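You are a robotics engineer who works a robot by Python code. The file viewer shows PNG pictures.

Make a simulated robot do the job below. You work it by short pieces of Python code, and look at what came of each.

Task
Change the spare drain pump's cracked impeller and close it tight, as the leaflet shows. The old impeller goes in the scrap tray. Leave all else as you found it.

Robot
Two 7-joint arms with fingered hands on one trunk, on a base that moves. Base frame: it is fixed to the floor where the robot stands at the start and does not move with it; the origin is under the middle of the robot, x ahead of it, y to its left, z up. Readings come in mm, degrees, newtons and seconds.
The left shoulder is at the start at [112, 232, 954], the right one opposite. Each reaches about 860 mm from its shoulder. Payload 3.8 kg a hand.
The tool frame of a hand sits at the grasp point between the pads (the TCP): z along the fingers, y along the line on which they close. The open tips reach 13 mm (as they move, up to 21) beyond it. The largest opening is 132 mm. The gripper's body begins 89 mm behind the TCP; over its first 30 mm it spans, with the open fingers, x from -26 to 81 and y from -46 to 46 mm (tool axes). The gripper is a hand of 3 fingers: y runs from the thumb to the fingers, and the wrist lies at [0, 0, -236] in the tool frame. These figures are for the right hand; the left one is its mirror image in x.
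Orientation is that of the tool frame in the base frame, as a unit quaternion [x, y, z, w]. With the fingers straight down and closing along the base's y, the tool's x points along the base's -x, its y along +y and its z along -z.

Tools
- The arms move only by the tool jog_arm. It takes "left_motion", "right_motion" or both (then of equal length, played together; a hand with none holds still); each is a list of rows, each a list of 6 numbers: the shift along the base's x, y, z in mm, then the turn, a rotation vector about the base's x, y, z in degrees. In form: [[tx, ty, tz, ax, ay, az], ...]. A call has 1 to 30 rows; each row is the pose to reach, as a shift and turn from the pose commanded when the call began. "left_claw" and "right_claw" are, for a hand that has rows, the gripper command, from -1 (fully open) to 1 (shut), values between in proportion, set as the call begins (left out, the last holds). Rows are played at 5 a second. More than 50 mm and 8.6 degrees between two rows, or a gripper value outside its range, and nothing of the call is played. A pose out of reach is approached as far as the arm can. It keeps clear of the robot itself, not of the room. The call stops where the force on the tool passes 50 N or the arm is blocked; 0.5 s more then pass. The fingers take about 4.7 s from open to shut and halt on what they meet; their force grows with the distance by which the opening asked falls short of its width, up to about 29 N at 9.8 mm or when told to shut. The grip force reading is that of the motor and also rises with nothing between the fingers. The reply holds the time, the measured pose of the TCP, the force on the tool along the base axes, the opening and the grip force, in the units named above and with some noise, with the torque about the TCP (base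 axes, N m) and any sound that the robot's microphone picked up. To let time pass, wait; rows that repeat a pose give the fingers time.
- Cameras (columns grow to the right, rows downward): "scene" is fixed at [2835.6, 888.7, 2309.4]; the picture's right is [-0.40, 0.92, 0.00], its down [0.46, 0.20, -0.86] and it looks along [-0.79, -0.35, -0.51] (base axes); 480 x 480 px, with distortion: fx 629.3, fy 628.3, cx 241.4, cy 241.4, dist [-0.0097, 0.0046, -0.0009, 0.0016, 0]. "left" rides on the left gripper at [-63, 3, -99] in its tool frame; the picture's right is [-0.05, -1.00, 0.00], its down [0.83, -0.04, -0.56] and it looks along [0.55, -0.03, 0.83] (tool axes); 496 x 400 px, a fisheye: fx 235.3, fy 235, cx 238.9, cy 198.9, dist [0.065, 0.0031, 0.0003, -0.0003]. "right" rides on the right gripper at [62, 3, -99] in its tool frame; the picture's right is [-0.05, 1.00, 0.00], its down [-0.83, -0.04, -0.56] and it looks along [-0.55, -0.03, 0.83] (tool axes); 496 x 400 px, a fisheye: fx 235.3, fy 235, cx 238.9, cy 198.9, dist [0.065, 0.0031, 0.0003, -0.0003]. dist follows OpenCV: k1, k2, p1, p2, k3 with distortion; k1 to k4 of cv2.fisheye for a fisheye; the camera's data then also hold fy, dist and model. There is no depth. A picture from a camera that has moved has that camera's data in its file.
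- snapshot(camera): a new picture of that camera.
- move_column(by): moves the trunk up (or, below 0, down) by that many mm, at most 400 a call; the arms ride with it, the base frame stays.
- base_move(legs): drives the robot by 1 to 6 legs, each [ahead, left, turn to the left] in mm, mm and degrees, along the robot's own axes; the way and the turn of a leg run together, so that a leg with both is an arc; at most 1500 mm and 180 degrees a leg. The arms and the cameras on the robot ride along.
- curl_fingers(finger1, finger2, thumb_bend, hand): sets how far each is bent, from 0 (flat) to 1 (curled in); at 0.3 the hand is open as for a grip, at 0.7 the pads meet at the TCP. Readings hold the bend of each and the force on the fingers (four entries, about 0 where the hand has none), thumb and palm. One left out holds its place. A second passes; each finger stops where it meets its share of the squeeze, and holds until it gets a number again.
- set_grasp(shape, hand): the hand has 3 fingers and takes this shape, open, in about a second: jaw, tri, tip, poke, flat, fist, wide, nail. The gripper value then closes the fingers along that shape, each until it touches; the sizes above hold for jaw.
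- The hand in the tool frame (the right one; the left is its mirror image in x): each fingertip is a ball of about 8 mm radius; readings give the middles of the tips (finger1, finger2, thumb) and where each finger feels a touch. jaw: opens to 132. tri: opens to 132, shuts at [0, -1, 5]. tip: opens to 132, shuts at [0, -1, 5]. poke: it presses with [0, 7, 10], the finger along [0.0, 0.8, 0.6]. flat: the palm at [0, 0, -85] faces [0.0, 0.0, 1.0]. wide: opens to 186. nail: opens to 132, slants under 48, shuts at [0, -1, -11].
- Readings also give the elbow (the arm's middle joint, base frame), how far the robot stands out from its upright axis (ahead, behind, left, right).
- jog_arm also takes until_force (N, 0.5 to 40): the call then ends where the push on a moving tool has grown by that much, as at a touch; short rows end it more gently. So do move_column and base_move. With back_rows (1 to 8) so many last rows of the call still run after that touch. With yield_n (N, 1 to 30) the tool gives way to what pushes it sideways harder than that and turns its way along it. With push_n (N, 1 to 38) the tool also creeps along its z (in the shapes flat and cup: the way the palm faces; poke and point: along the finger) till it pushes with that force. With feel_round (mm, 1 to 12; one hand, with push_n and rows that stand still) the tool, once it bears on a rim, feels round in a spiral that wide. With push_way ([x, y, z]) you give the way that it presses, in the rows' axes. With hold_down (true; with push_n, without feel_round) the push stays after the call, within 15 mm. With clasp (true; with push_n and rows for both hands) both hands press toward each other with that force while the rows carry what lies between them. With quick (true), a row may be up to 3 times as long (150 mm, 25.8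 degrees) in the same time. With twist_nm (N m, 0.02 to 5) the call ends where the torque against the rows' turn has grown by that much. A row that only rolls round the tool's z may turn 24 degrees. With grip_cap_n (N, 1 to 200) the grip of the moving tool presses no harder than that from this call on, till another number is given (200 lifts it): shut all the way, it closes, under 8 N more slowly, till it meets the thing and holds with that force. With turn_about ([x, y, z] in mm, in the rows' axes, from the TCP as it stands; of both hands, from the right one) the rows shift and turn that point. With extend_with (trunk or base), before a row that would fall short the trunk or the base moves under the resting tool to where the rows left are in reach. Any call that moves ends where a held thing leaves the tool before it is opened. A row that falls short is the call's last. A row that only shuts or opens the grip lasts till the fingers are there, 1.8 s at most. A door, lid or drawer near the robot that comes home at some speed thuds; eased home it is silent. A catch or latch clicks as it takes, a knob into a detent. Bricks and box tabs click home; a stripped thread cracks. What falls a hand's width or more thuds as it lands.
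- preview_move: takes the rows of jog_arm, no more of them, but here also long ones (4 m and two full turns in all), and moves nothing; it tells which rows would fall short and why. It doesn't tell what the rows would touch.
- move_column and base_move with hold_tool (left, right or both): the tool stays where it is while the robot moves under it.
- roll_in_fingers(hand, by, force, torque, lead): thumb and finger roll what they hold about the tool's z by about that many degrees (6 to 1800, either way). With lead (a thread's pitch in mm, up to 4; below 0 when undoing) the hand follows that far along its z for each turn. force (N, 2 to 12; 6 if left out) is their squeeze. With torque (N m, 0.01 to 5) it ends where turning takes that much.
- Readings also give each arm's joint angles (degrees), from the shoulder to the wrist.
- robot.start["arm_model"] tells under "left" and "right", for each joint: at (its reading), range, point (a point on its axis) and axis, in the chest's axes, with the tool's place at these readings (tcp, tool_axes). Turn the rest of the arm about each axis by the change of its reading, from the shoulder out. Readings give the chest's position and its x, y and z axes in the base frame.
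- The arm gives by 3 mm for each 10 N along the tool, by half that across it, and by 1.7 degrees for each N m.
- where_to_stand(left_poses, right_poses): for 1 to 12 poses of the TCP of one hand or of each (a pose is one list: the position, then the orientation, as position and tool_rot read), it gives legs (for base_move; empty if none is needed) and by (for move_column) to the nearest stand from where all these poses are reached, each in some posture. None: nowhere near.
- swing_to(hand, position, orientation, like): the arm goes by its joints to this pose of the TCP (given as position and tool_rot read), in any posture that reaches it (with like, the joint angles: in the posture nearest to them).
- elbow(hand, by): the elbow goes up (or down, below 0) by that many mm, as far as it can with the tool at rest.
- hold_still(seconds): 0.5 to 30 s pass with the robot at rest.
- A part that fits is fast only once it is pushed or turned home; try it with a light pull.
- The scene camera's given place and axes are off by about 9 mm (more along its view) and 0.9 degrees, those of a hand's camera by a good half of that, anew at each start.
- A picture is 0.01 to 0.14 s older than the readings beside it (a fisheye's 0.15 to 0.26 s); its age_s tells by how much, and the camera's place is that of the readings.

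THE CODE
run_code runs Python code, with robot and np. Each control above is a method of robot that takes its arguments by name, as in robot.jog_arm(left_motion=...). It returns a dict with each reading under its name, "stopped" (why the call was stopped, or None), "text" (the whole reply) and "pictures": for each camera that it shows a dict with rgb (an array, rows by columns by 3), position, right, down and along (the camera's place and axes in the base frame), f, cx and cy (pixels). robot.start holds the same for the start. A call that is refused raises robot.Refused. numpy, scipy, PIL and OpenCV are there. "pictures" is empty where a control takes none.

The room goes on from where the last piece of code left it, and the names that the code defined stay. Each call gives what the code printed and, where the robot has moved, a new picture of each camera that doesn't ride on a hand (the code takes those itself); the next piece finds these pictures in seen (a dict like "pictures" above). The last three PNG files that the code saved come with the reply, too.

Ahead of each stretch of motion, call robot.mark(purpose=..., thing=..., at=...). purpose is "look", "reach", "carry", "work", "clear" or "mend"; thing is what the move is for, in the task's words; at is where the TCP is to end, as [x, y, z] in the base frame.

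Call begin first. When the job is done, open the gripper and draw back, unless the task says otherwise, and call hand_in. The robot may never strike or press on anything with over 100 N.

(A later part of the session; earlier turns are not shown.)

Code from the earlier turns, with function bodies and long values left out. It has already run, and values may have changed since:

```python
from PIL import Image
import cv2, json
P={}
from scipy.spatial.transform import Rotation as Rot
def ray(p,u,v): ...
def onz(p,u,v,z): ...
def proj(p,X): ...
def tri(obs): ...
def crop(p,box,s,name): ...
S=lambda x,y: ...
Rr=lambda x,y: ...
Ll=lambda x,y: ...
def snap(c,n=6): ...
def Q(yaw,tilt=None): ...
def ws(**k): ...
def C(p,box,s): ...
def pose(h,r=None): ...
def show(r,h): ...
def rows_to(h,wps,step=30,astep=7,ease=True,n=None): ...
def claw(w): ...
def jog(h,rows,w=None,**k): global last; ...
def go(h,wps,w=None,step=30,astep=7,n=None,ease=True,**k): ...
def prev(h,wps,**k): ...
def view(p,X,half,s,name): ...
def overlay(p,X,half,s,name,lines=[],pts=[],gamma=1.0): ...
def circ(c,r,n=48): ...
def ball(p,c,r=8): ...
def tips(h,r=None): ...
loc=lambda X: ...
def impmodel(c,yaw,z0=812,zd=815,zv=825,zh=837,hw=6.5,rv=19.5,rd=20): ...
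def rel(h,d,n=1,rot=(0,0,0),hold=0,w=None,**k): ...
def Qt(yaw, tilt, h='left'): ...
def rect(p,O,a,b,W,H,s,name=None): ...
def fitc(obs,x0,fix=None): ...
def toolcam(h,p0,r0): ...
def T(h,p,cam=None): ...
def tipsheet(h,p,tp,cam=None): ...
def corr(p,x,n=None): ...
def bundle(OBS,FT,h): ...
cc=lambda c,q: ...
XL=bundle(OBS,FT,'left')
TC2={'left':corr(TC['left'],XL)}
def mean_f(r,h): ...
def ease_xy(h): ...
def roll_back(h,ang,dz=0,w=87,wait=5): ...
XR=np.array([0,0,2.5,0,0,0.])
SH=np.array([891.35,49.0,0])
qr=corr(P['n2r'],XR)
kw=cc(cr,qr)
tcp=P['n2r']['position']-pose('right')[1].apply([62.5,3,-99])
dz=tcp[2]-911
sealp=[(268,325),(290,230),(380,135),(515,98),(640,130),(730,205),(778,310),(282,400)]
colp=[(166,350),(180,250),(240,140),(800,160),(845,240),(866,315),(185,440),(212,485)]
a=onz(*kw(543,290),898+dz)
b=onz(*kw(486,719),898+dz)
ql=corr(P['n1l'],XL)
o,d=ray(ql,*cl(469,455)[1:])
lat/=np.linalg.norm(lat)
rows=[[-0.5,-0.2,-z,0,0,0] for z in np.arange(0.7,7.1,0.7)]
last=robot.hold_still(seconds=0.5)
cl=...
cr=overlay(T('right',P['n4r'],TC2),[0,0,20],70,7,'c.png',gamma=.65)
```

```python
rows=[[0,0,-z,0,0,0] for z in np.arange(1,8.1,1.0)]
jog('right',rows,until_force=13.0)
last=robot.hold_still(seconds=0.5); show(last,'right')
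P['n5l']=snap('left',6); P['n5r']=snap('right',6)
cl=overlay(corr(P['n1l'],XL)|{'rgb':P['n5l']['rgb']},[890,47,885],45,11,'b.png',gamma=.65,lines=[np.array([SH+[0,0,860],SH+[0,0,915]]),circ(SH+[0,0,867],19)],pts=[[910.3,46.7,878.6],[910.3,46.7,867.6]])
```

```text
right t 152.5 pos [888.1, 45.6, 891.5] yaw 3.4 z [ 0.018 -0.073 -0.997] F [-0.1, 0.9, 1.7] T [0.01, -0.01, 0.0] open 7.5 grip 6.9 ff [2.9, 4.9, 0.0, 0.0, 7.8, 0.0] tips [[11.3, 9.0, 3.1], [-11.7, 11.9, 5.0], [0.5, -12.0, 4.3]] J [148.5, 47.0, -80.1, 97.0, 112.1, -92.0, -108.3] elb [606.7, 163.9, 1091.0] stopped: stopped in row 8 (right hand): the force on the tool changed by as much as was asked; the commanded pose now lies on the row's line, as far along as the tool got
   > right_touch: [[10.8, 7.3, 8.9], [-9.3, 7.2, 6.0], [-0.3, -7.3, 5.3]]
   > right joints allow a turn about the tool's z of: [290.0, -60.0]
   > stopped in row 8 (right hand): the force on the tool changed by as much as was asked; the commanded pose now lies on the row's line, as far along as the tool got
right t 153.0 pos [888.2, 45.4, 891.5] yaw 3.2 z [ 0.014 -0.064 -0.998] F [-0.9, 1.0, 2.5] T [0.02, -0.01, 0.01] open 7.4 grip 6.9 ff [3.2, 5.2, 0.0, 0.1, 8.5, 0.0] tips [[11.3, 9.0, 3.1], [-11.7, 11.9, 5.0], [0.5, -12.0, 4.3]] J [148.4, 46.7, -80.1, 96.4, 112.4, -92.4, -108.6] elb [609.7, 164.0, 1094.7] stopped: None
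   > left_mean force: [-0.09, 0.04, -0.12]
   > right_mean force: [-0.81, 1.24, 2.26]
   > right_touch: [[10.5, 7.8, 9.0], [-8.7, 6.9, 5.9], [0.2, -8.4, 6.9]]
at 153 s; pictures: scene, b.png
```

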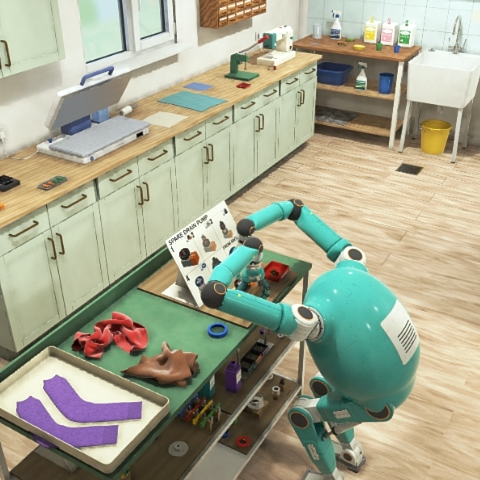

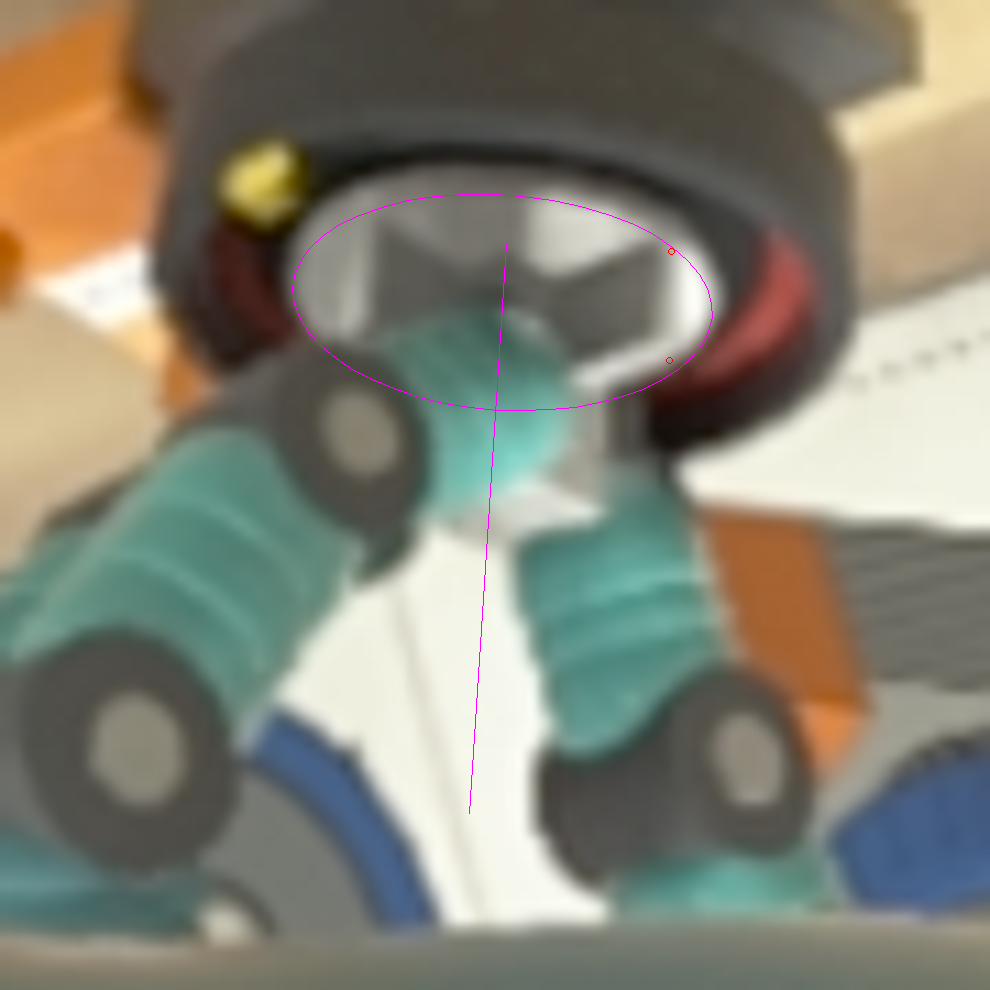

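```python
robot.mark(purpose='clear',thing='new impeller',at=[690,95,930])
rel('right',[0,0.3,1.0],n=1,hold=2,w=40,grip_cap_n=200)
rel('right',[0,0,26],n=2)
robot.mark(purpose='reach',thing='pump housing',at=[978,116.4,837])
N=10
rr=rows_to('right',[([860,52,934],None),([690,95,930],Q(-13))],n=N); rr+=[rr[-1]]*3
lr=[[0]*6]+rows_to('left',[([979,117.2,884],Q(44.9)),([978,116.4,836.8],Q(44.9))],n=N); lr+=[lr[-1]]*2
last=robot.jog_arm(left_motion=lr,right_motion=rr,right_claw=claw(100)); show(last,'left'); show(last,'right')
P['h4']=snap('left',6); P['r21']=snap('right',4)
def side(a,b,box,s,name,g=.7):
    f=lambda p:np.array(Image.fromarray((255*(p['rgb']/255.)**g).astype(np.uint8)).crop(box).resize(((box[2]-box[0])*s,(box[3]-box[1])*s),Image.BICUBIC))
    Image.fromarray(np.hstack([f(a),f(b)])).save(name)
side(P['h3'],P['h4'],(150,105,330,365),4,'c.png')
view(P['r21'],[890,45,870],55,8,'r.png')
```

```text
right t 154.0 pos [887.6, 45.5, 891.6] yaw 3.2 z [ 0.014 -0.064 -0.998] F [0.3, -0.4, -0.1] T [0.0, 0.01, -0.01] open 31.7 grip 0.0 ff [0.1, 0.1, 0.0, 0.0, 0.0, 0.0] tips [[11.5, 22.6, 5.1], [-12.7, 23.7, 4.9], [0.0, -25.5, 3.7]] J [148.4, 46.8, -80.1, 96.5, 112.4, -92.5, -108.6] elb [609.7, 164.0, 1094.7] stopped: None
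   > left_mean force: [0.01, 0.1, -0.03]
   > right_mean force: [-0.22, 0.14, 0.06]
   > right joints allow a turn about the tool's z of: [290.0, -60.0]
right t 154.8 pos [887.8, 45.6, 917.7] yaw 3.2 z [ 0.014 -0.064 -0.998] F [-0.5, -0.2, -0.1] T [-0.01, 0.02, -0.03] open 39.4 grip 0.1 ff [0.0, 0.1, 0.0, 0.0, 0.0, 0.0] tips [[11.9, 28.8, 5.2], [-11.4, 27.7, 4.9], [-0.4, -27.9, 3.5]] J [150.2, 46.5, -78.4, 93.6, 114.0, -95.6, -109.7] elb [609.2, 165.3, 1104.3] stopped: None
   > right joints allow a turn about the tool's z of: [290.0, -60.0]
left t 157.5 pos [978.0, 115.5, 836.4] yaw 44.9 z [ 0.004 -0.005 -1.   ] F [0.5, -0.1, 0.3] T [0.01, -0.01, 0.01] open 73.1 grip 0.1 ff [0.0, 0.0, 0.1, 0.1, 0.0, 0.0] tips [[-11.7, 44.8, 6.1], [12.6, 45.2, 5.3], [-0.2, -46.3, 4.8]] J [144.0, 65.7, -80.7, 125.5, -65.9, 87.4, 143.5] elb [1274.9, 97.8, 1076.2] stopped: None
   > left_mean force: [-0.01, -0.05, 0.38]
   > right_mean force: [-0.3, 0.05, 0.02]
   > left joints allow a turn about the tool's z of: [320.0, -30.0]
   > right joints allow a turn about the tool's z of: [280.0, -70.0]
right t 157.5 pos [690.3, 95.5, 929.9] yaw -12.7 z [-0.005 -0.006 -1.   ] F [-1.0, 0.0, 0.2] T [-0.02, -0.01, -0.04] open 99.5 grip 0.0 ff [0.0, 0.1, 0.0, 0.0, 0.0, 0.0] tips [[11.2, 56.5, 5.7], [-12.7, 56.4, 5.7], [0.5, -59.5, 3.5]] J [148.4, 79.1, -78.0, 110.2, 119.3, -103.3, -108.4] elb [460.3, 265.8, 1085.5] stopped: None
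   > left_mean force: [-0.01, -0.05, 0.38]
   > right_mean force: [-0.3, 0.05, 0.02]
   > left joints allow a turn about the tool's z of: [320.0, -30.0]
   > right joints allow a turn about the tool's z of: [280.0, -70.0]
at 158 s; pictures: scene, c.png, r.png
```

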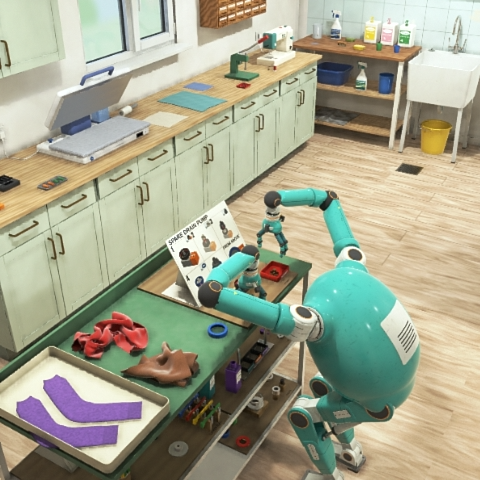

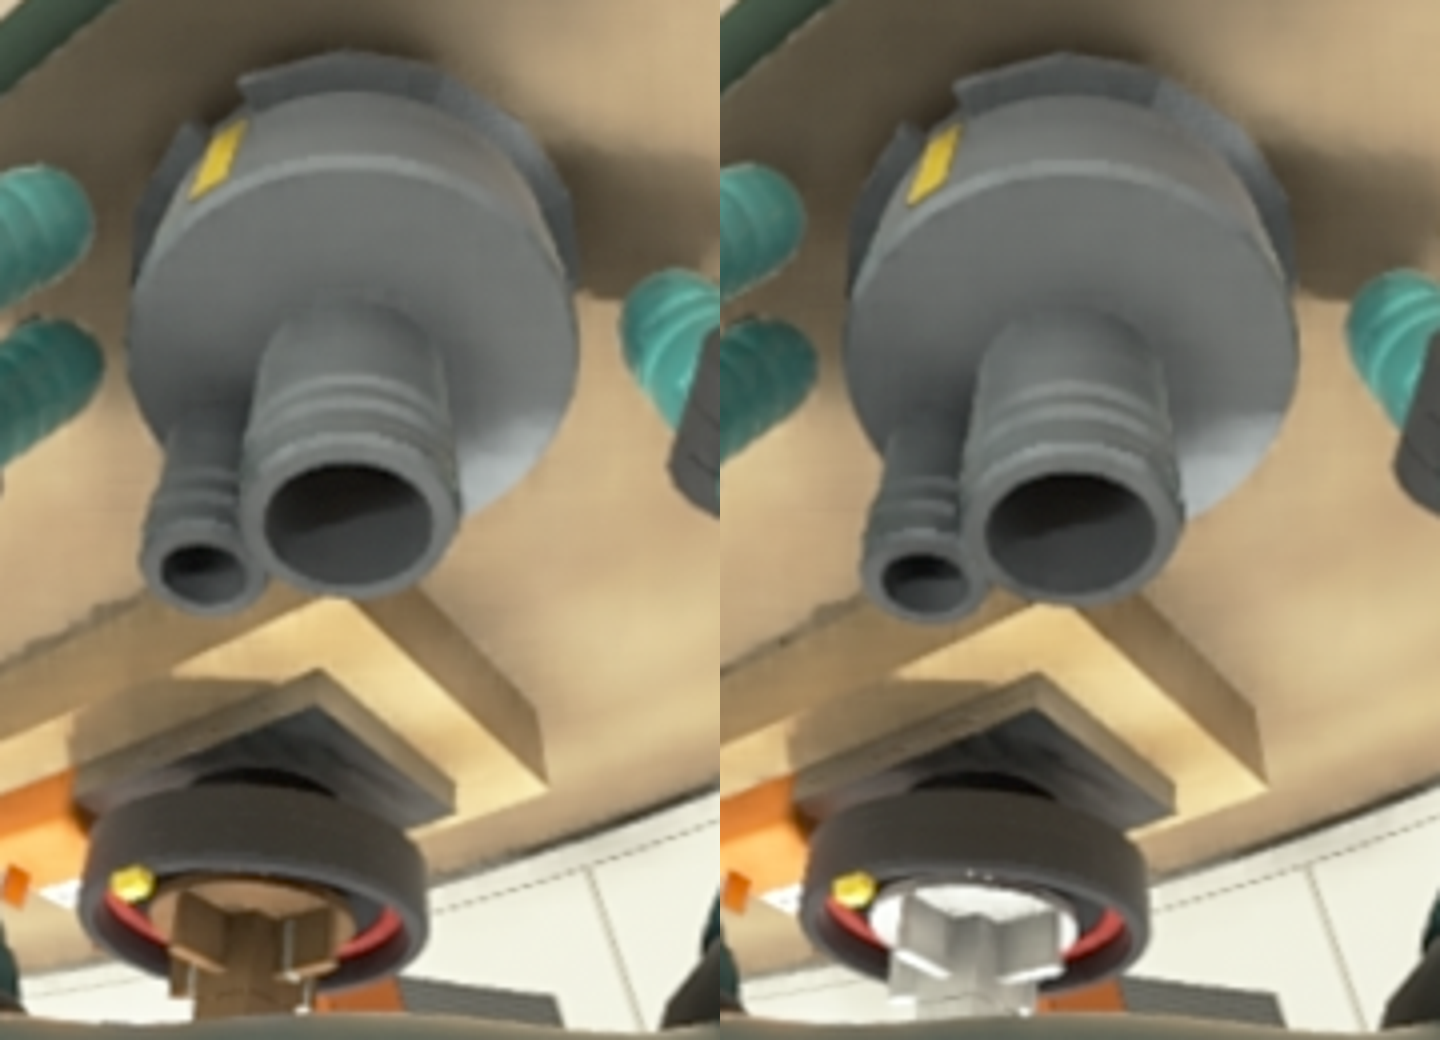

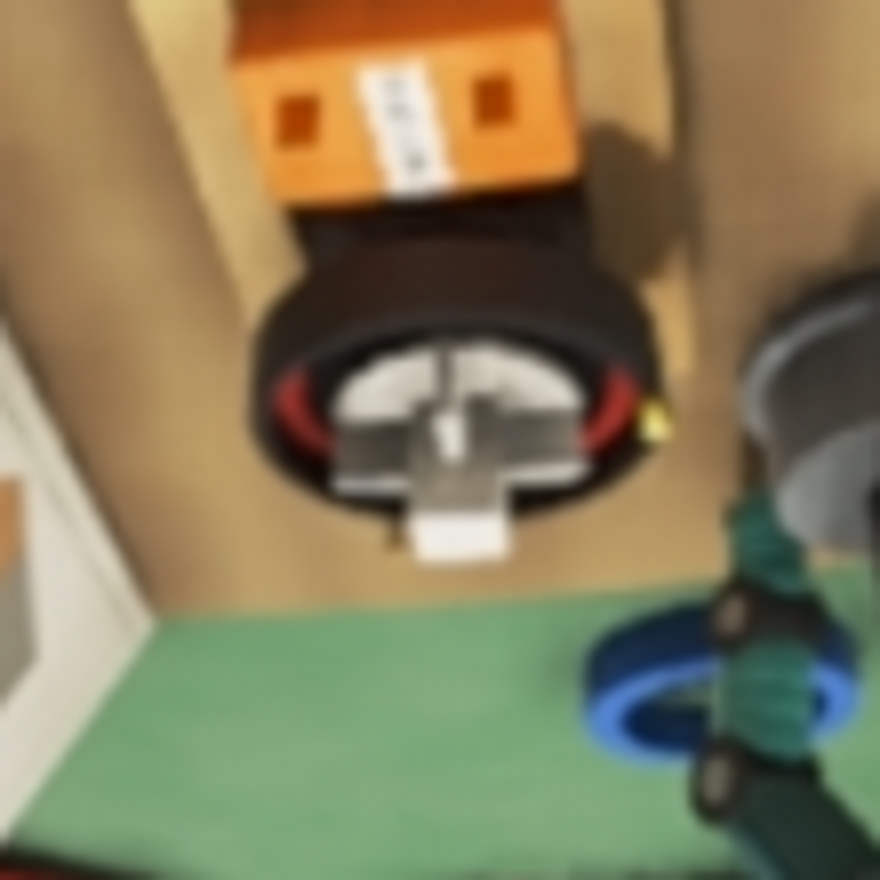

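```python
rel('left',[0,0,0.5],n=1,hold=2,w=0,grip_cap_n=20)
robot.mark(purpose='carry',thing='pump housing',at=[890.7,48.3,888])
if last['left_finger forces'][4]>10:
    rows=rows_to('left',[([978,116,880],None),([960,103,915],None),([905,60,934],None),([890.7,48.3,924],None)],step=22)
    jog('left',rows+[rows[-1]]*2)
P['h5']=snap('left',6); P['r22']=snap('right',4)
side(P['h1'],P['h5'],(130,70,350,290),3,'c.png')
view(P['r21']|{'rgb':P['r22']['rgb']},[890,45,885],55,8,'r.png')
```

```text
left t 159.5 pos [978.1, 116.4, 836.6] yaw 44.9 z [ 0.002 -0.006 -1.   ] F [0.0, 0.1, 0.6] T [0.0, 0.0, 0.01] open 48.0 grip 19.8 ff [10.2, 9.4, 0.0, 0.0, 19.4, 0.1] tips [[-12.2, 32.5, 6.3], [11.9, 32.2, 4.9], [0.1, -32.4, 4.0]] J [144.1, 65.6, -80.6, 125.6, -65.8, 87.4, 143.7] elb [1274.9, 97.8, 1076.2] stopped: None
   > left_mean force: [0.17, 0.31, -0.22]
   > left_touch: [[-8.0, 29.8, 10.0], [7.8, 29.2, 7.2], [-0.4, -26.5, 4.2]]
   > right_mean force: [-0.04, -0.17, 0.09]
   > left joints allow a turn about the tool's z of: [320.0, -30.0]
left t 162.0 pos [890.8, 47.6, 923.4] yaw 44.9 z [ 0.004 -0.005 -1.   ] F [0.4, -0.4, 0.0] T [0.0, -0.02, -0.02] open 48.0 grip 20.1 ff [10.1, 9.4, 0.0, 0.0, 19.2, 0.1] tips [[-12.2, 32.5, 6.3], [11.9, 32.2, 4.9], [0.1, -32.4, 4.0]] J [150.9, 48.9, -79.7, 93.0, -62.4, 98.0, 131.8] elb [1179.6, 90.5, 1107.5] stopped: None
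   > left_mean force: [0.03, -0.9, -0.2]
   > left_touch: [[-7.3, 31.0, 10.3], [8.3, 27.9, 7.6], [-0.2, -26.2, 4.2]]
   > right_mean force: [0.12, 0.1, 0.43]
   > left joints allow a turn about the tool's z of: [310.0, -50.0]
at 162 s; pictures: scene, c.png, r.png
```

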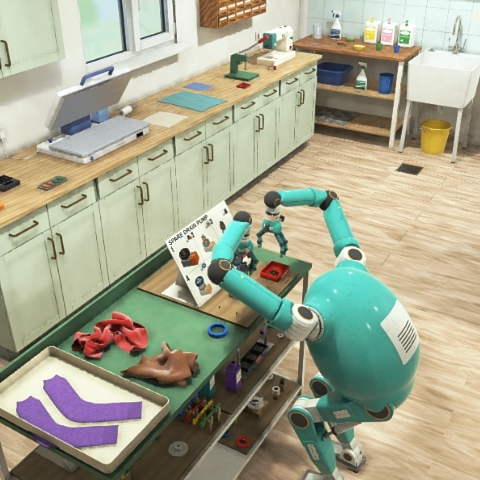

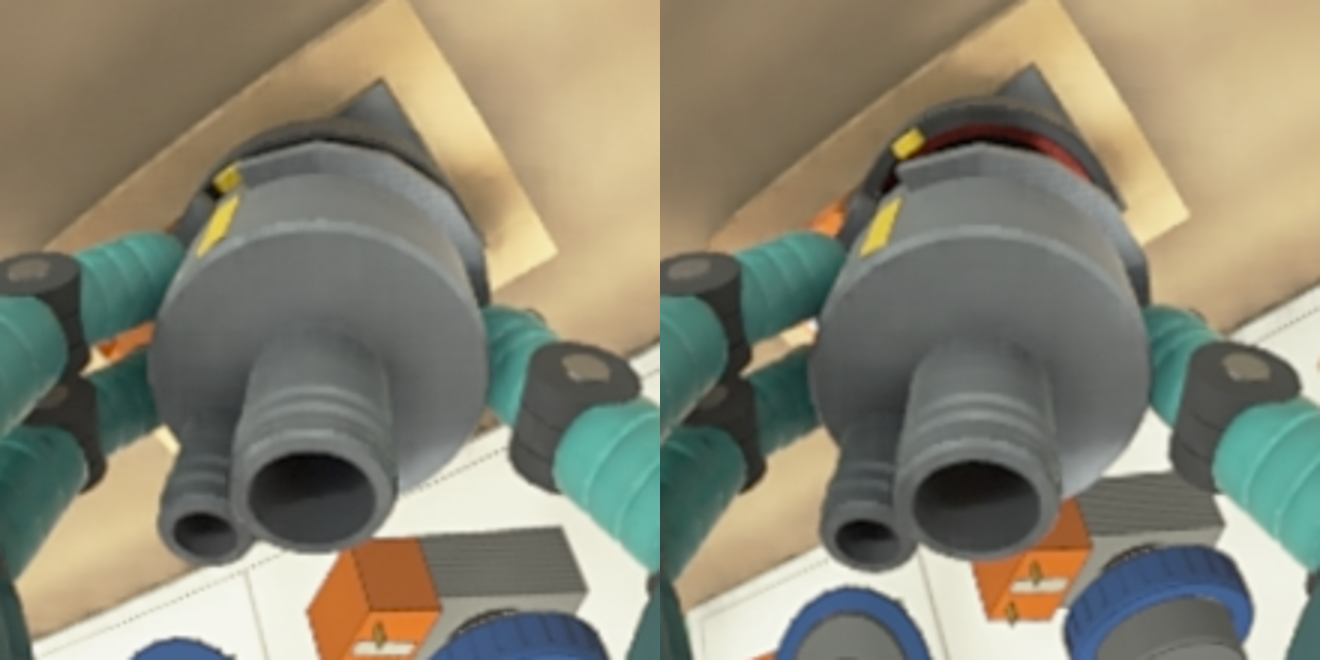

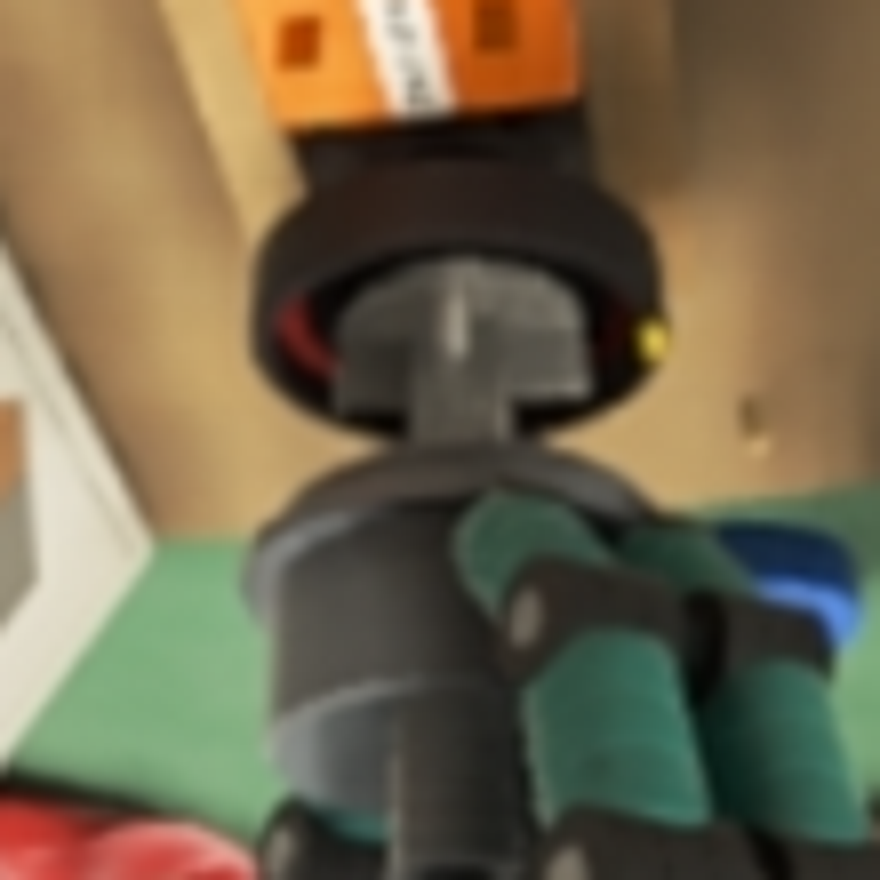

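```python
rel('left',[0,0.5,-26],n=6,hold=2,until_force=3)
P['h6']=snap('left',6); P['r23']=snap('right',4)
side(P['h1'],P['h6'],(170,75,320,195),5,'c.png')
view(P['r21']|{'rgb':P['r23']['rgb']},[890,45,885],55,8,'r.png')
def shift(a,b,box):
    g=lambda p:cv2.cvtColor(p['rgb'],cv2.COLOR_RGB2GRAY).astype(np.float32)
    A=g(a)[box[1]:box[3],box[0]:box[2]]; m=10; B=g(b)[box[1]-m:box[3]+m,box[0]-m:box[2]+m]
    A=cv2.resize(A,None,fx=5,fy=5,interpolation=cv2.INTER_CUBIC);B=cv2.resize(B,None,fx=5,fy=5,interpolation=cv2.INTER_CUBIC)
    _,v,_,l=cv2.minMaxLoc(cv2.matchTemplate(B,A,cv2.TM_CCOEFF_NORMED)); return (np.array(l)/5-m).round(1),round(v,2)
for n,bx in dict(stator=(248,76,270,94),cradle=(305,130,325,152),key=(201,111,212,122),mark=(194,124,214,146),flange=(225,106,250,120),bore=(210,204,262,244),outlet=(184,224,210,246)).items(): print(n,shift(P['h1'],P['h6'],bx))
```

```text
left t 163.8 pos [891.0, 47.9, 897.2] yaw 44.9 z [ 0.004 -0.005 -1.   ] F [0.5, -0.7, 0.4] T [0.04, -0.02, 0.02] open 48.0 grip 20.1 ff [10.1, 9.4, 0.0, 0.0, 19.3, 0.0] tips [[-12.2, 32.5, 6.3], [11.9, 32.2, 4.9], [0.1, -32.4, 4.0]] J [148.6, 49.4, -80.5, 96.3, -64.3, 95.2, 133.2] elb [1185.5, 84.5, 1091.3] stopped: None
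   > left_mean force: [0.38, 0.13, 0.16]
   > left_touch: [[-8.0, 29.6, 9.8], [7.7, 28.9, 8.0], [0.1, -26.1, 3.9]]
   > right_mean force: [0.27, 0.4, 0.15]
   > left joints allow a turn about the tool's z of: [310.0, -40.0]
stator (array([-0.4,  0.6]), 0.98)
cradle (array([-0.6, -0.4]), 1.0)
key (array([1.4, 0.2]), 0.99)
mark (array([0.6, 1. ]), 0.97)
flange (array([0.2, 1. ]), 0.98)
bore (array([1.2, 2.8]), 0.98)
outlet (array([0.6, 2.2]), 0.98)
at 164 s; pictures: scene, c.png, r.png
```

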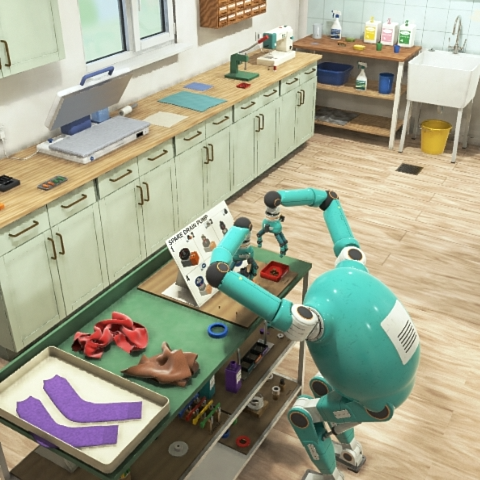

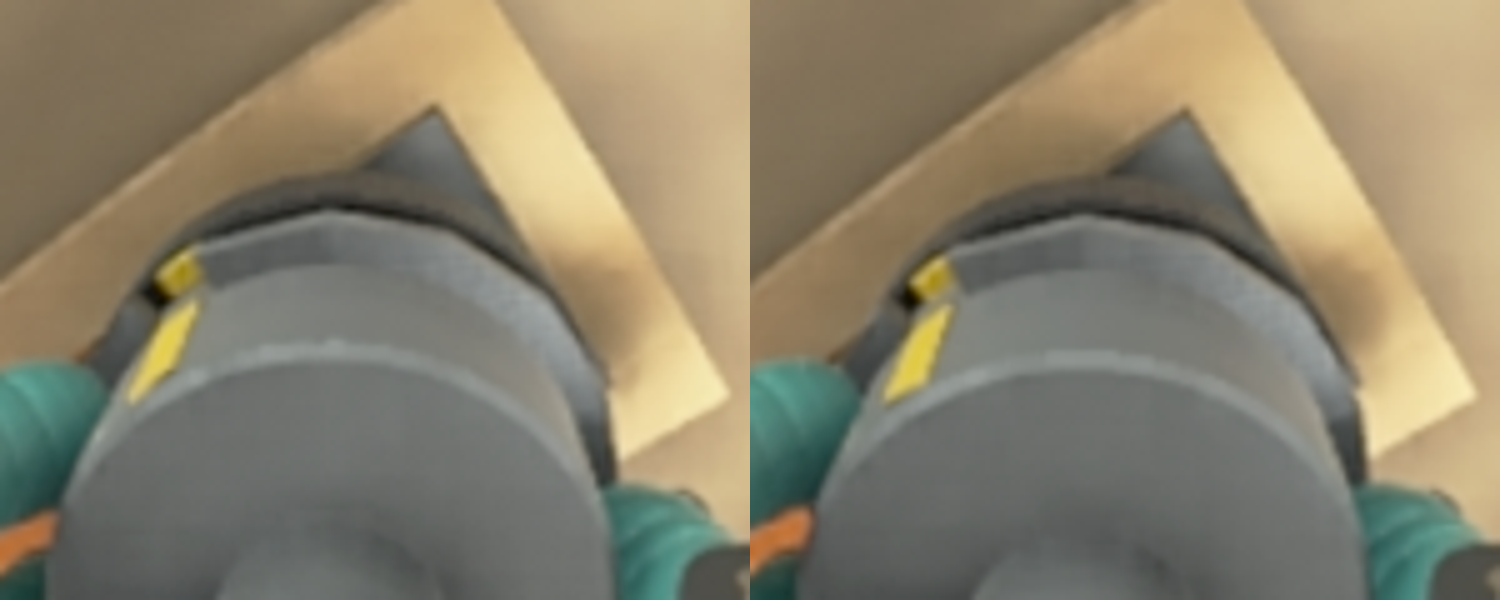

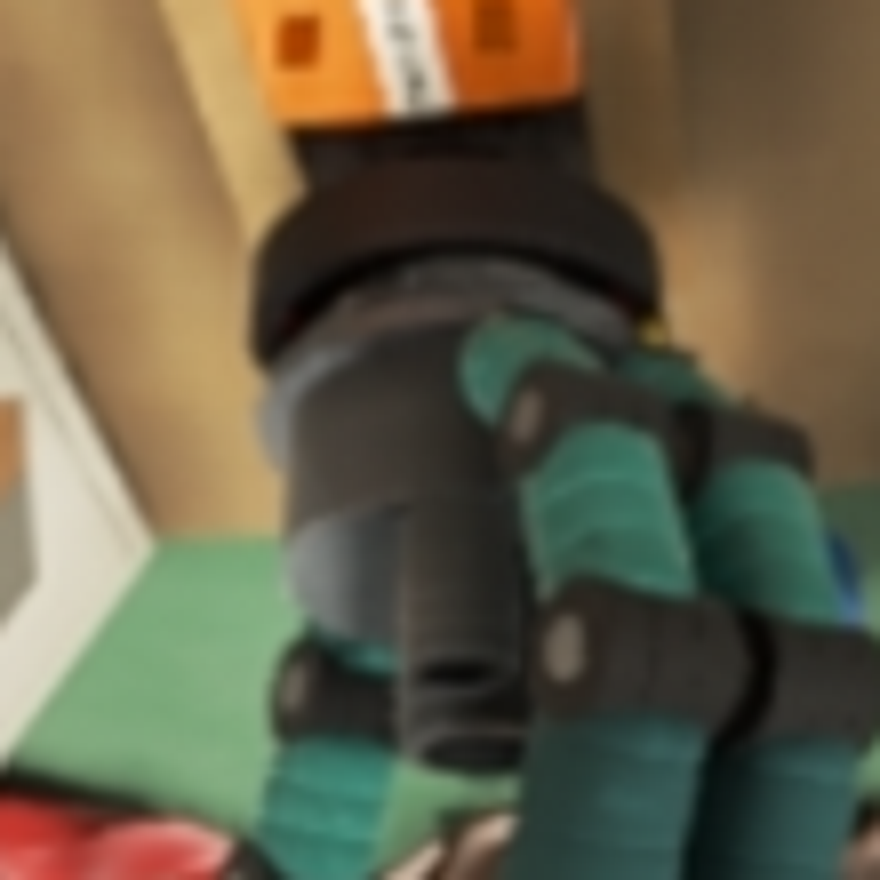

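```python
robot.mark(purpose='work',thing='pump housing (seat on the motor)',at=[890.7,48.3,887])
rows=[[0.3,0,-z,0,0,-0.7] for z in np.arange(1,16.1,1.0)]
jog('left',rows,until_force=6.0)
last=robot.hold_still(seconds=0.5); show(last,'left')
P['h7']=snap('left',6); P['r24']=snap('right',4)
side(P['h0'],P['h7'],(170,75,320,195),5,'c.png')
view(P['r21']|{'rgb':P['r24']['rgb']},[890,45,885],55,8,'r.png')
BX=dict(stator=(250,78,272,96),cradle=(308,134,328,156),key=(200,114,212,125),mark=(194,124,214,146),flange=(225,106,250,120),bore=(210,204,262,244),outlet=(184,224,210,246),leaf=(290,235,335,265))
for n,bx in BX.items(): print(n,shift(P['h0'],P['h7'],bx))
```

```text
left t 166.4 pos [890.5, 49.1, 890.6] yaw 44.4 z [ 0.003 -0.007 -1.   ] F [-0.3, -1.2, 0.1] T [-0.03, 0.0, 0.0] open 48.0 grip 19.8 ff [10.2, 9.7, 0.1, 0.1, 20.3, 0.1] tips [[-12.4, 31.9, 4.6], [11.9, 32.2, 4.9], [0.1, -32.4, 4.0]] J [147.9, 49.4, -80.6, 96.9, -64.9, 94.6, 133.0] elb [1183.2, 81.6, 1093.7] stopped: stopped in row 11 (left hand): the force on the tool changed by as much as was asked; the commanded pose now lies on the row's line, as far along as the tool got
   > left_touch: [[-8.3, 30.1, 10.4], [8.5, 29.5, 8.0], [0.3, -27.0, 4.2]]
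   > left joints allow a turn about the tool's z of: [310.0, -40.0]
   > stopped in row 11 (left hand): the force on the tool changed by as much as was asked; the commanded pose now lies on the row's line, as far along as the tool got
left t 167.0 pos [890.8, 49.1, 890.6] yaw 44.3 z [ 0.    -0.006 -1.   ] F [-2.0, -2.2, 0.0] T [-0.05, 0.0, 0.05] open 48.0 grip 19.7 ff [10.1, 10.2, 0.0, 0.0, 20.0, 0.0] tips [[-12.4, 31.9, 4.6], [11.9, 32.2, 4.9], [0.1, -32.4, 4.0]] J [147.9, 49.5, -80.6, 97.1, -64.9, 94.5, 133.1] elb [1185.6, 81.8, 1091.9] stopped: None
   > left_mean force: [-1.63, -1.78, 0.02]
   > left_touch: [[-7.9, 30.1, 10.0], [8.1, 29.2, 7.8], [-1.0, -27.5, 4.0]]
   > right_mean force: [-0.24, -0.02, -0.26]
stator (array([-1.8,  0.6]), 0.99)
cradle (array([-2.2, -1. ]), 0.99)
key (array([0.4, 0.6]), 0.92)
mark (array([0.6, 0.2]), 0.92)
flange (array([-0.2,  1. ]), 0.93)
bore (array([1.6, 2.2]), 0.98)
outlet (array([0.6, 1.8]), 0.96)
leaf (array([-1.4, -2.8]), 0.97)
at 167 s; pictures: scene, c.png, r.png
```

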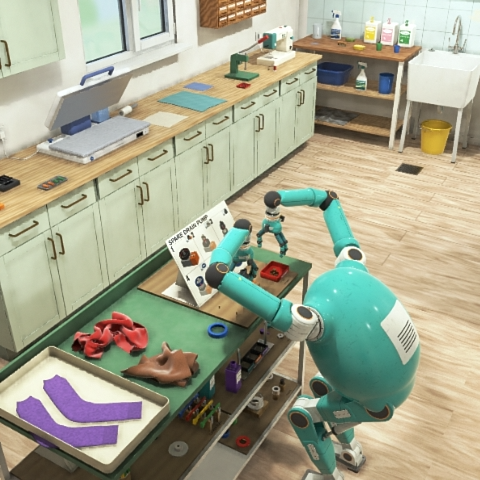

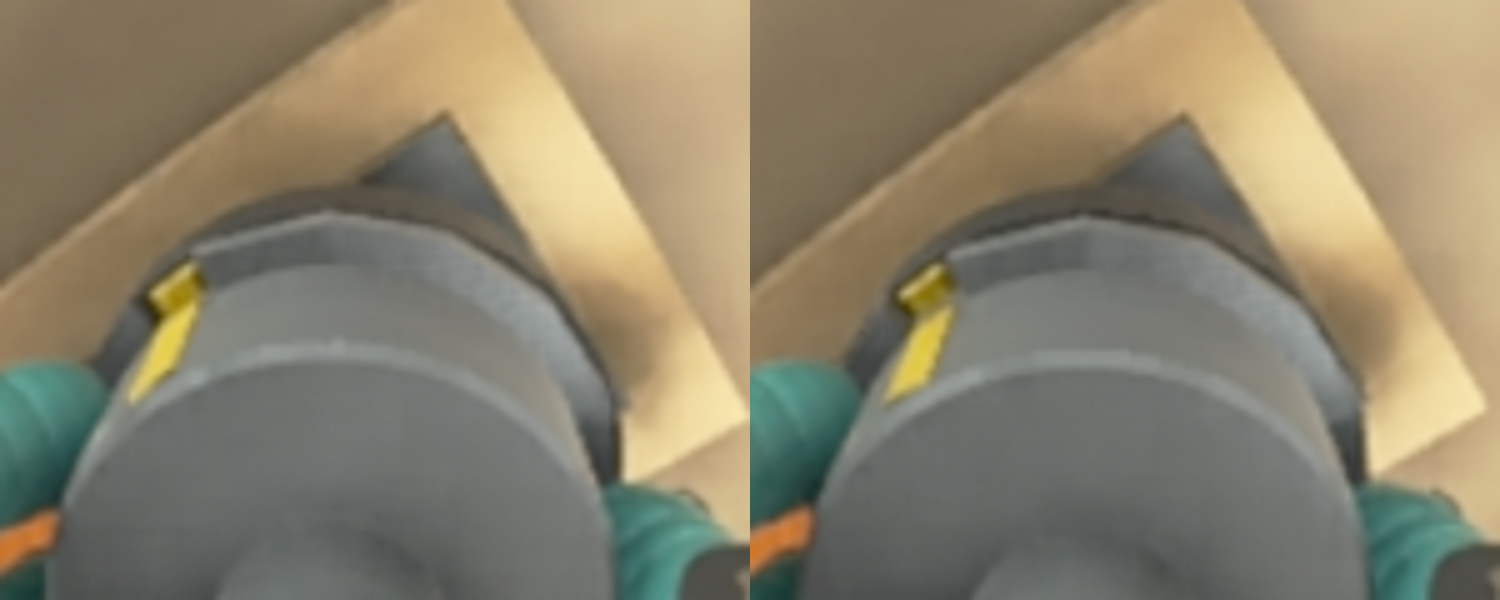

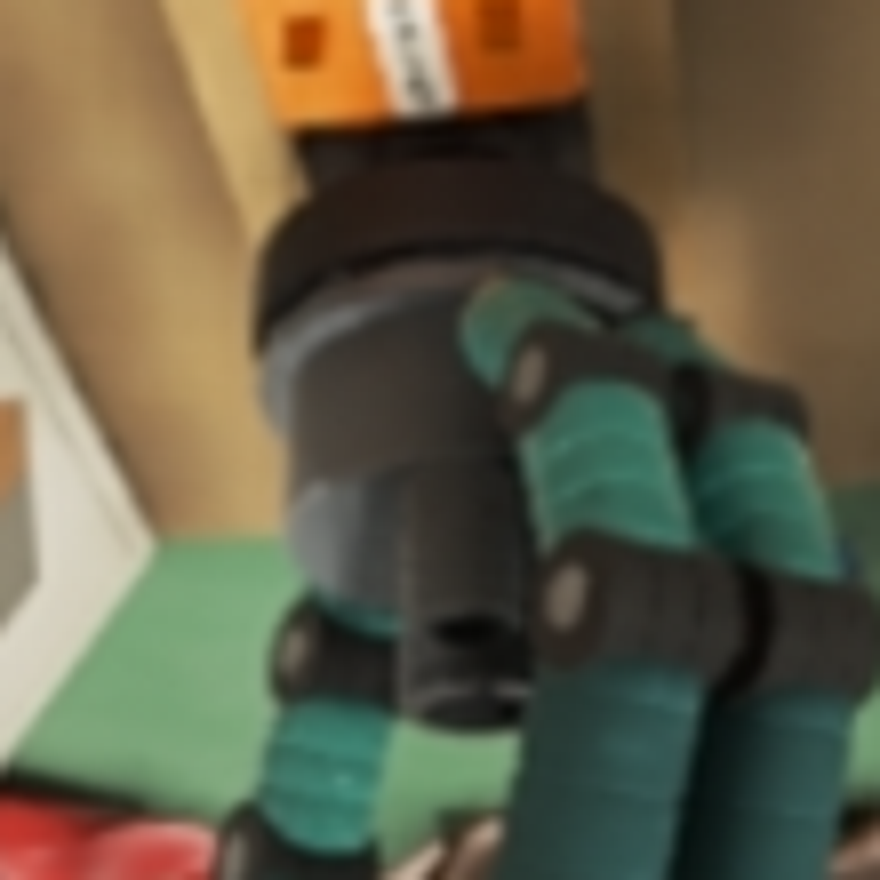

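```python
rows=[[-0.5,-0.6,-z,0,0,0.3] for z in np.arange(0.5,12.1,1.0)]
jog('left',rows,until_force=14.0)
last=robot.hold_still(seconds=0.5); show(last,'left')
P['h7']=snap('left',6); P['r24']=snap('right',4)
side(P['h0'],P['h7'],(170,75,320,195),5,'c.png')
view(P['r21']|{'rgb':P['r24']['rgb']},[890,45,885],55,8,'r.png')
for n,bx in BX.items(): print(n,shift(P['h0'],P['h7'],bx))
```

```text
left t 169.6 pos [890.9, 49.6, 885.8] yaw 44.4 z [-0.008 -0.001 -1.   ] F [1.3, -0.8, 12.7] T [0.26, 0.19, 0.02] open 48.1 grip 20.0 ff [14.4, 9.5, 0.1, 0.0, 21.9, 0.0] tips [[-12.4, 31.9, 4.6], [11.9, 32.2, 4.9], [-0.3, -33.0, 4.2]] J [147.2, 49.6, -80.5, 97.4, -65.2, 93.8, 133.1] elb [1185.0, 81.7, 1089.9] stopped: None
   > left_touch: [[-7.5, 30.0, 11.7], [7.9, 29.9, 8.2], [0.3, -27.0, 3.7]]
   > left joints allow a turn about the tool's z of: [310.0, -40.0]
left t 170.1 pos [890.9, 49.6, 885.8] yaw 44.4 z [-0.008 -0.001 -1.   ] F [1.8, -1.6, 12.7] T [0.24, 0.18, -0.02] open 48.1 grip 19.7 ff [14.4, 9.6, 0.0, 0.0, 21.9, 0.0] tips [[-12.4, 31.9, 4.6], [11.9, 32.2, 4.9], [-0.3, -33.0, 4.2]] J [147.2, 49.6, -80.5, 97.4, -65.2, 93.8, 133.0] elb [1185.0, 81.7, 1089.9] stopped: None
   > left_mean force: [1.25, -1.91, 12.52]
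   > left_touch: [[-7.2, 30.1, 11.6], [7.7, 29.1, 8.5], [-0.3, -27.8, 3.6]]
   > right_mean force: [0.25, 0.01, -0.19]
stator (array([-1.2,  1.4]), 0.98)
cradle (array([1. , 0.8]), 1.0)
key (array([1.2, 1. ]), 0.98)
mark (array([0.8, 2. ]), 0.92)
flange (array([1.2, 1.2]), 0.97)
bore (array([3.6, 4.2]), 0.97)
outlet (array([2.2, 3.4]), 0.96)
leaf (array([1.6, 0.6]), 1.0)
at 170 s; pictures: scene, c.png, r.png
```

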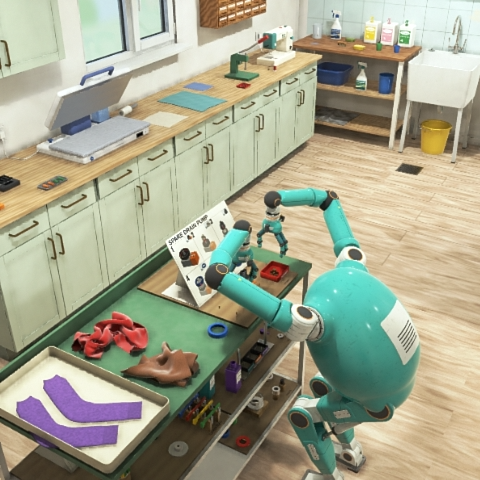

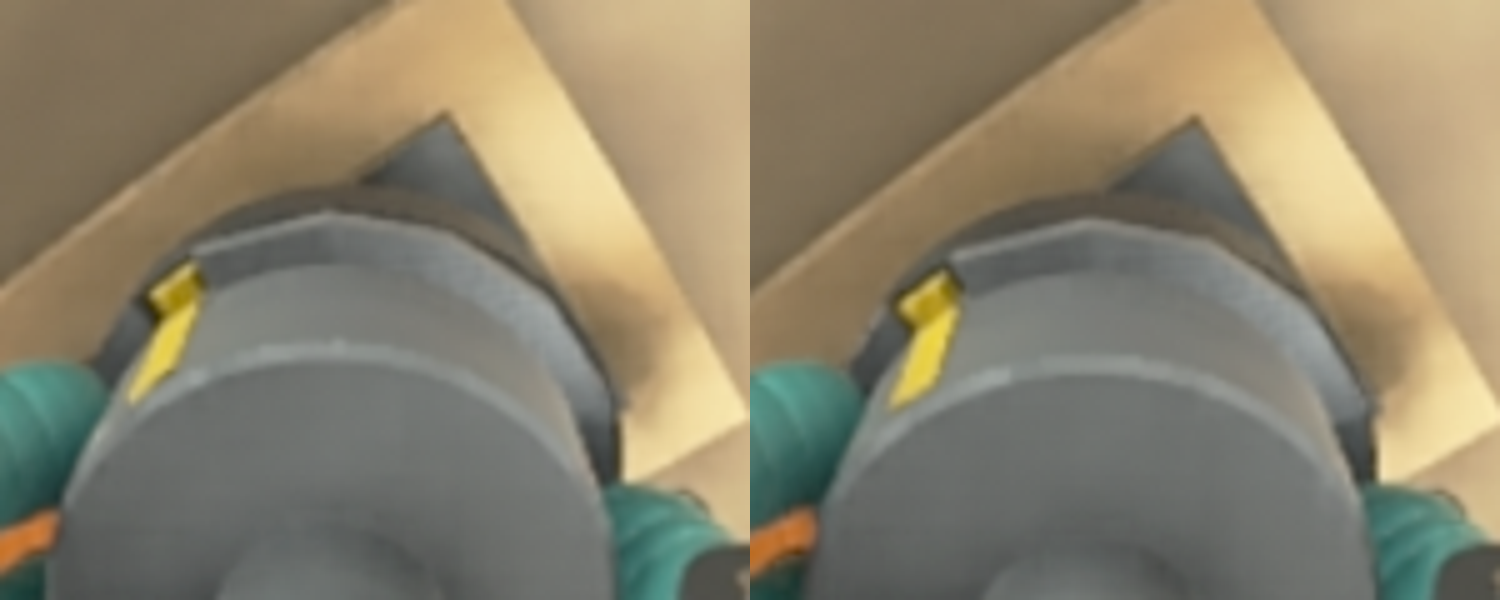

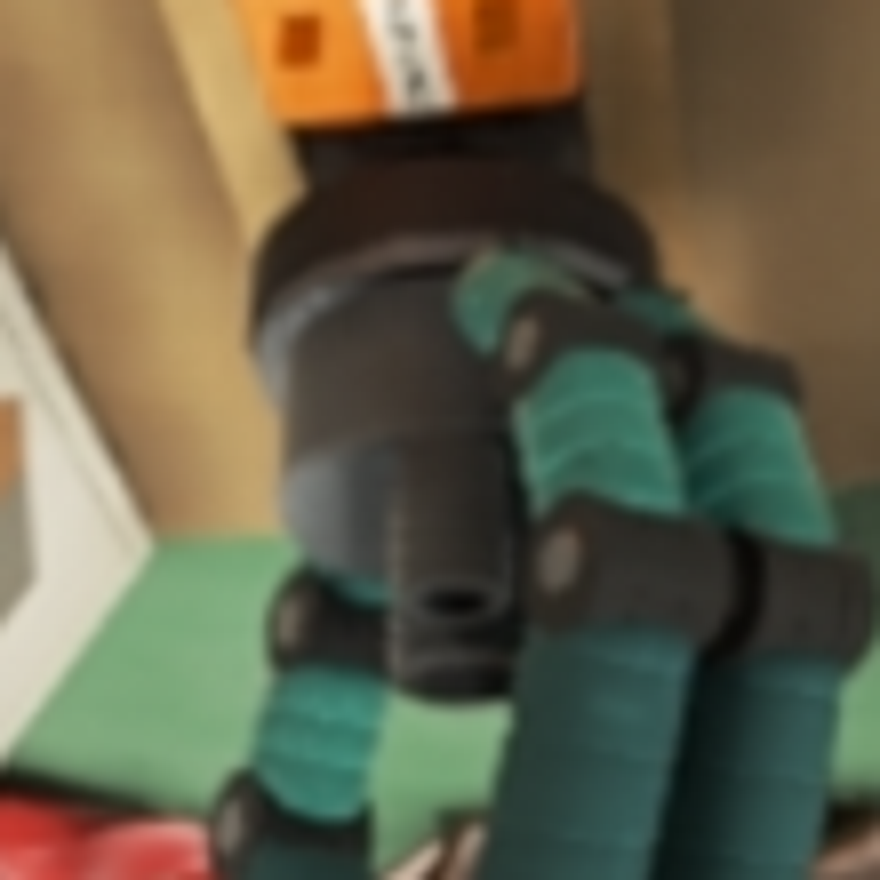

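```python
robot.mark(purpose='clear',thing='pump housing',at=[891,48,945])
rel('left',[0,0,5.5],n=2,hold=2,w=88)
P['h8']=snap('left',6); side(P['l19'],P['h8'],(150,75,330,275),4,'b.png')
for n,bx in BX.items(): print(n,shift(P['l19'],P['h8'],bx))
robot.mark(purpose='reach',thing='blue ring of the pump',at=[1142,55,815])
R0=pose('left')[1]; Rt=Rot.from_euler('z',28,degrees=True)*Rot.from_rotvec([0.31,0.17,0],degrees=True)*R0
rows=rows_to('left',[([891,48.5,938],None),([925,49,955],None),([1090,54,905],Rt),([1138,55,860],Rt),([1142,54.8,842],Rt)],step=28)
jog('left',rows+[rows[-1]]*2,w=96)
P['g1']=snap('left',4)
cg=overlay(T('left',P['g1'],TC2),[0,0,20],100,4,'c.png',lines=[circ([0.3,-.2,21],37.7)])
P['r25']=snap('right',4); view(P['r21']|{'rgb':P['r25']['rgb']},[890,45,885],55,8,'r.png')
```

```text
left t 171.4 pos [891.0, 49.7, 885.5] yaw 44.4 z [-0.001 -0.003 -1.   ] F [-0.4, -0.8, 0.4] T [-0.03, 0.01, 0.01] open 84.2 grip 0.2 ff [0.0, 0.0, 0.0, 0.1, 0.1, 0.0] tips [[-12.4, 51.9, 4.6], [11.2, 51.0, 4.9], [-0.1, -52.3, 4.5]] J [147.3, 49.4, -80.6, 97.3, -65.2, 94.1, 133.1] elb [1184.7, 84.2, 1088.1] stopped: None
   > left_mean force: [0.43, -0.02, 0.66]
   > right_mean force: [-0.2, -0.42, 0.06]
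   > left joints allow a turn about the tool's z of: [310.0, -40.0]
stator (array([-1.6,  2.6]), 0.97)
cradle (array([1., 2.]), 0.99)
key (array([-1.4,  3. ]), 0.98)
mark (array([-0.8,  2.6]), 0.92)
flange (array([-0.6,  2.2]), 0.99)
bore (array([-1.4,  5.2]), 0.98)
outlet (array([-2.2,  3.8]), 0.98)
leaf (array([1.4, 1.2]), 1.0)
left t 174.9 pos [1141.9, 51.9, 842.2] yaw 72.2 z [-0.005 -0.004 -1.   ] F [-0.5, -0.2, 0.5] T [0.0, -0.01, 0.0] open 93.1 grip 0.1 ff [0.0, 0.1, 0.0, 0.0, 0.0, 0.0] tips [[-12.0, 56.5, 5.1], [12.7, 55.9, 4.3], [-0.1, -57.0, 4.1]] J [139.2, 94.6, -82.4, 123.7, -67.8, 93.6, 140.2] elb [1407.3, 188.3, 1045.5] stopped: None
   > left_mean force: [-0.21, -0.12, -0.45]
   > right_mean force: [-0.11, 0.01, -0.23]
   > left joints allow a turn about the tool's z of: [310.0, -30.0]
at 175 s; pictures: scene, b.png, c.png, r.png
```

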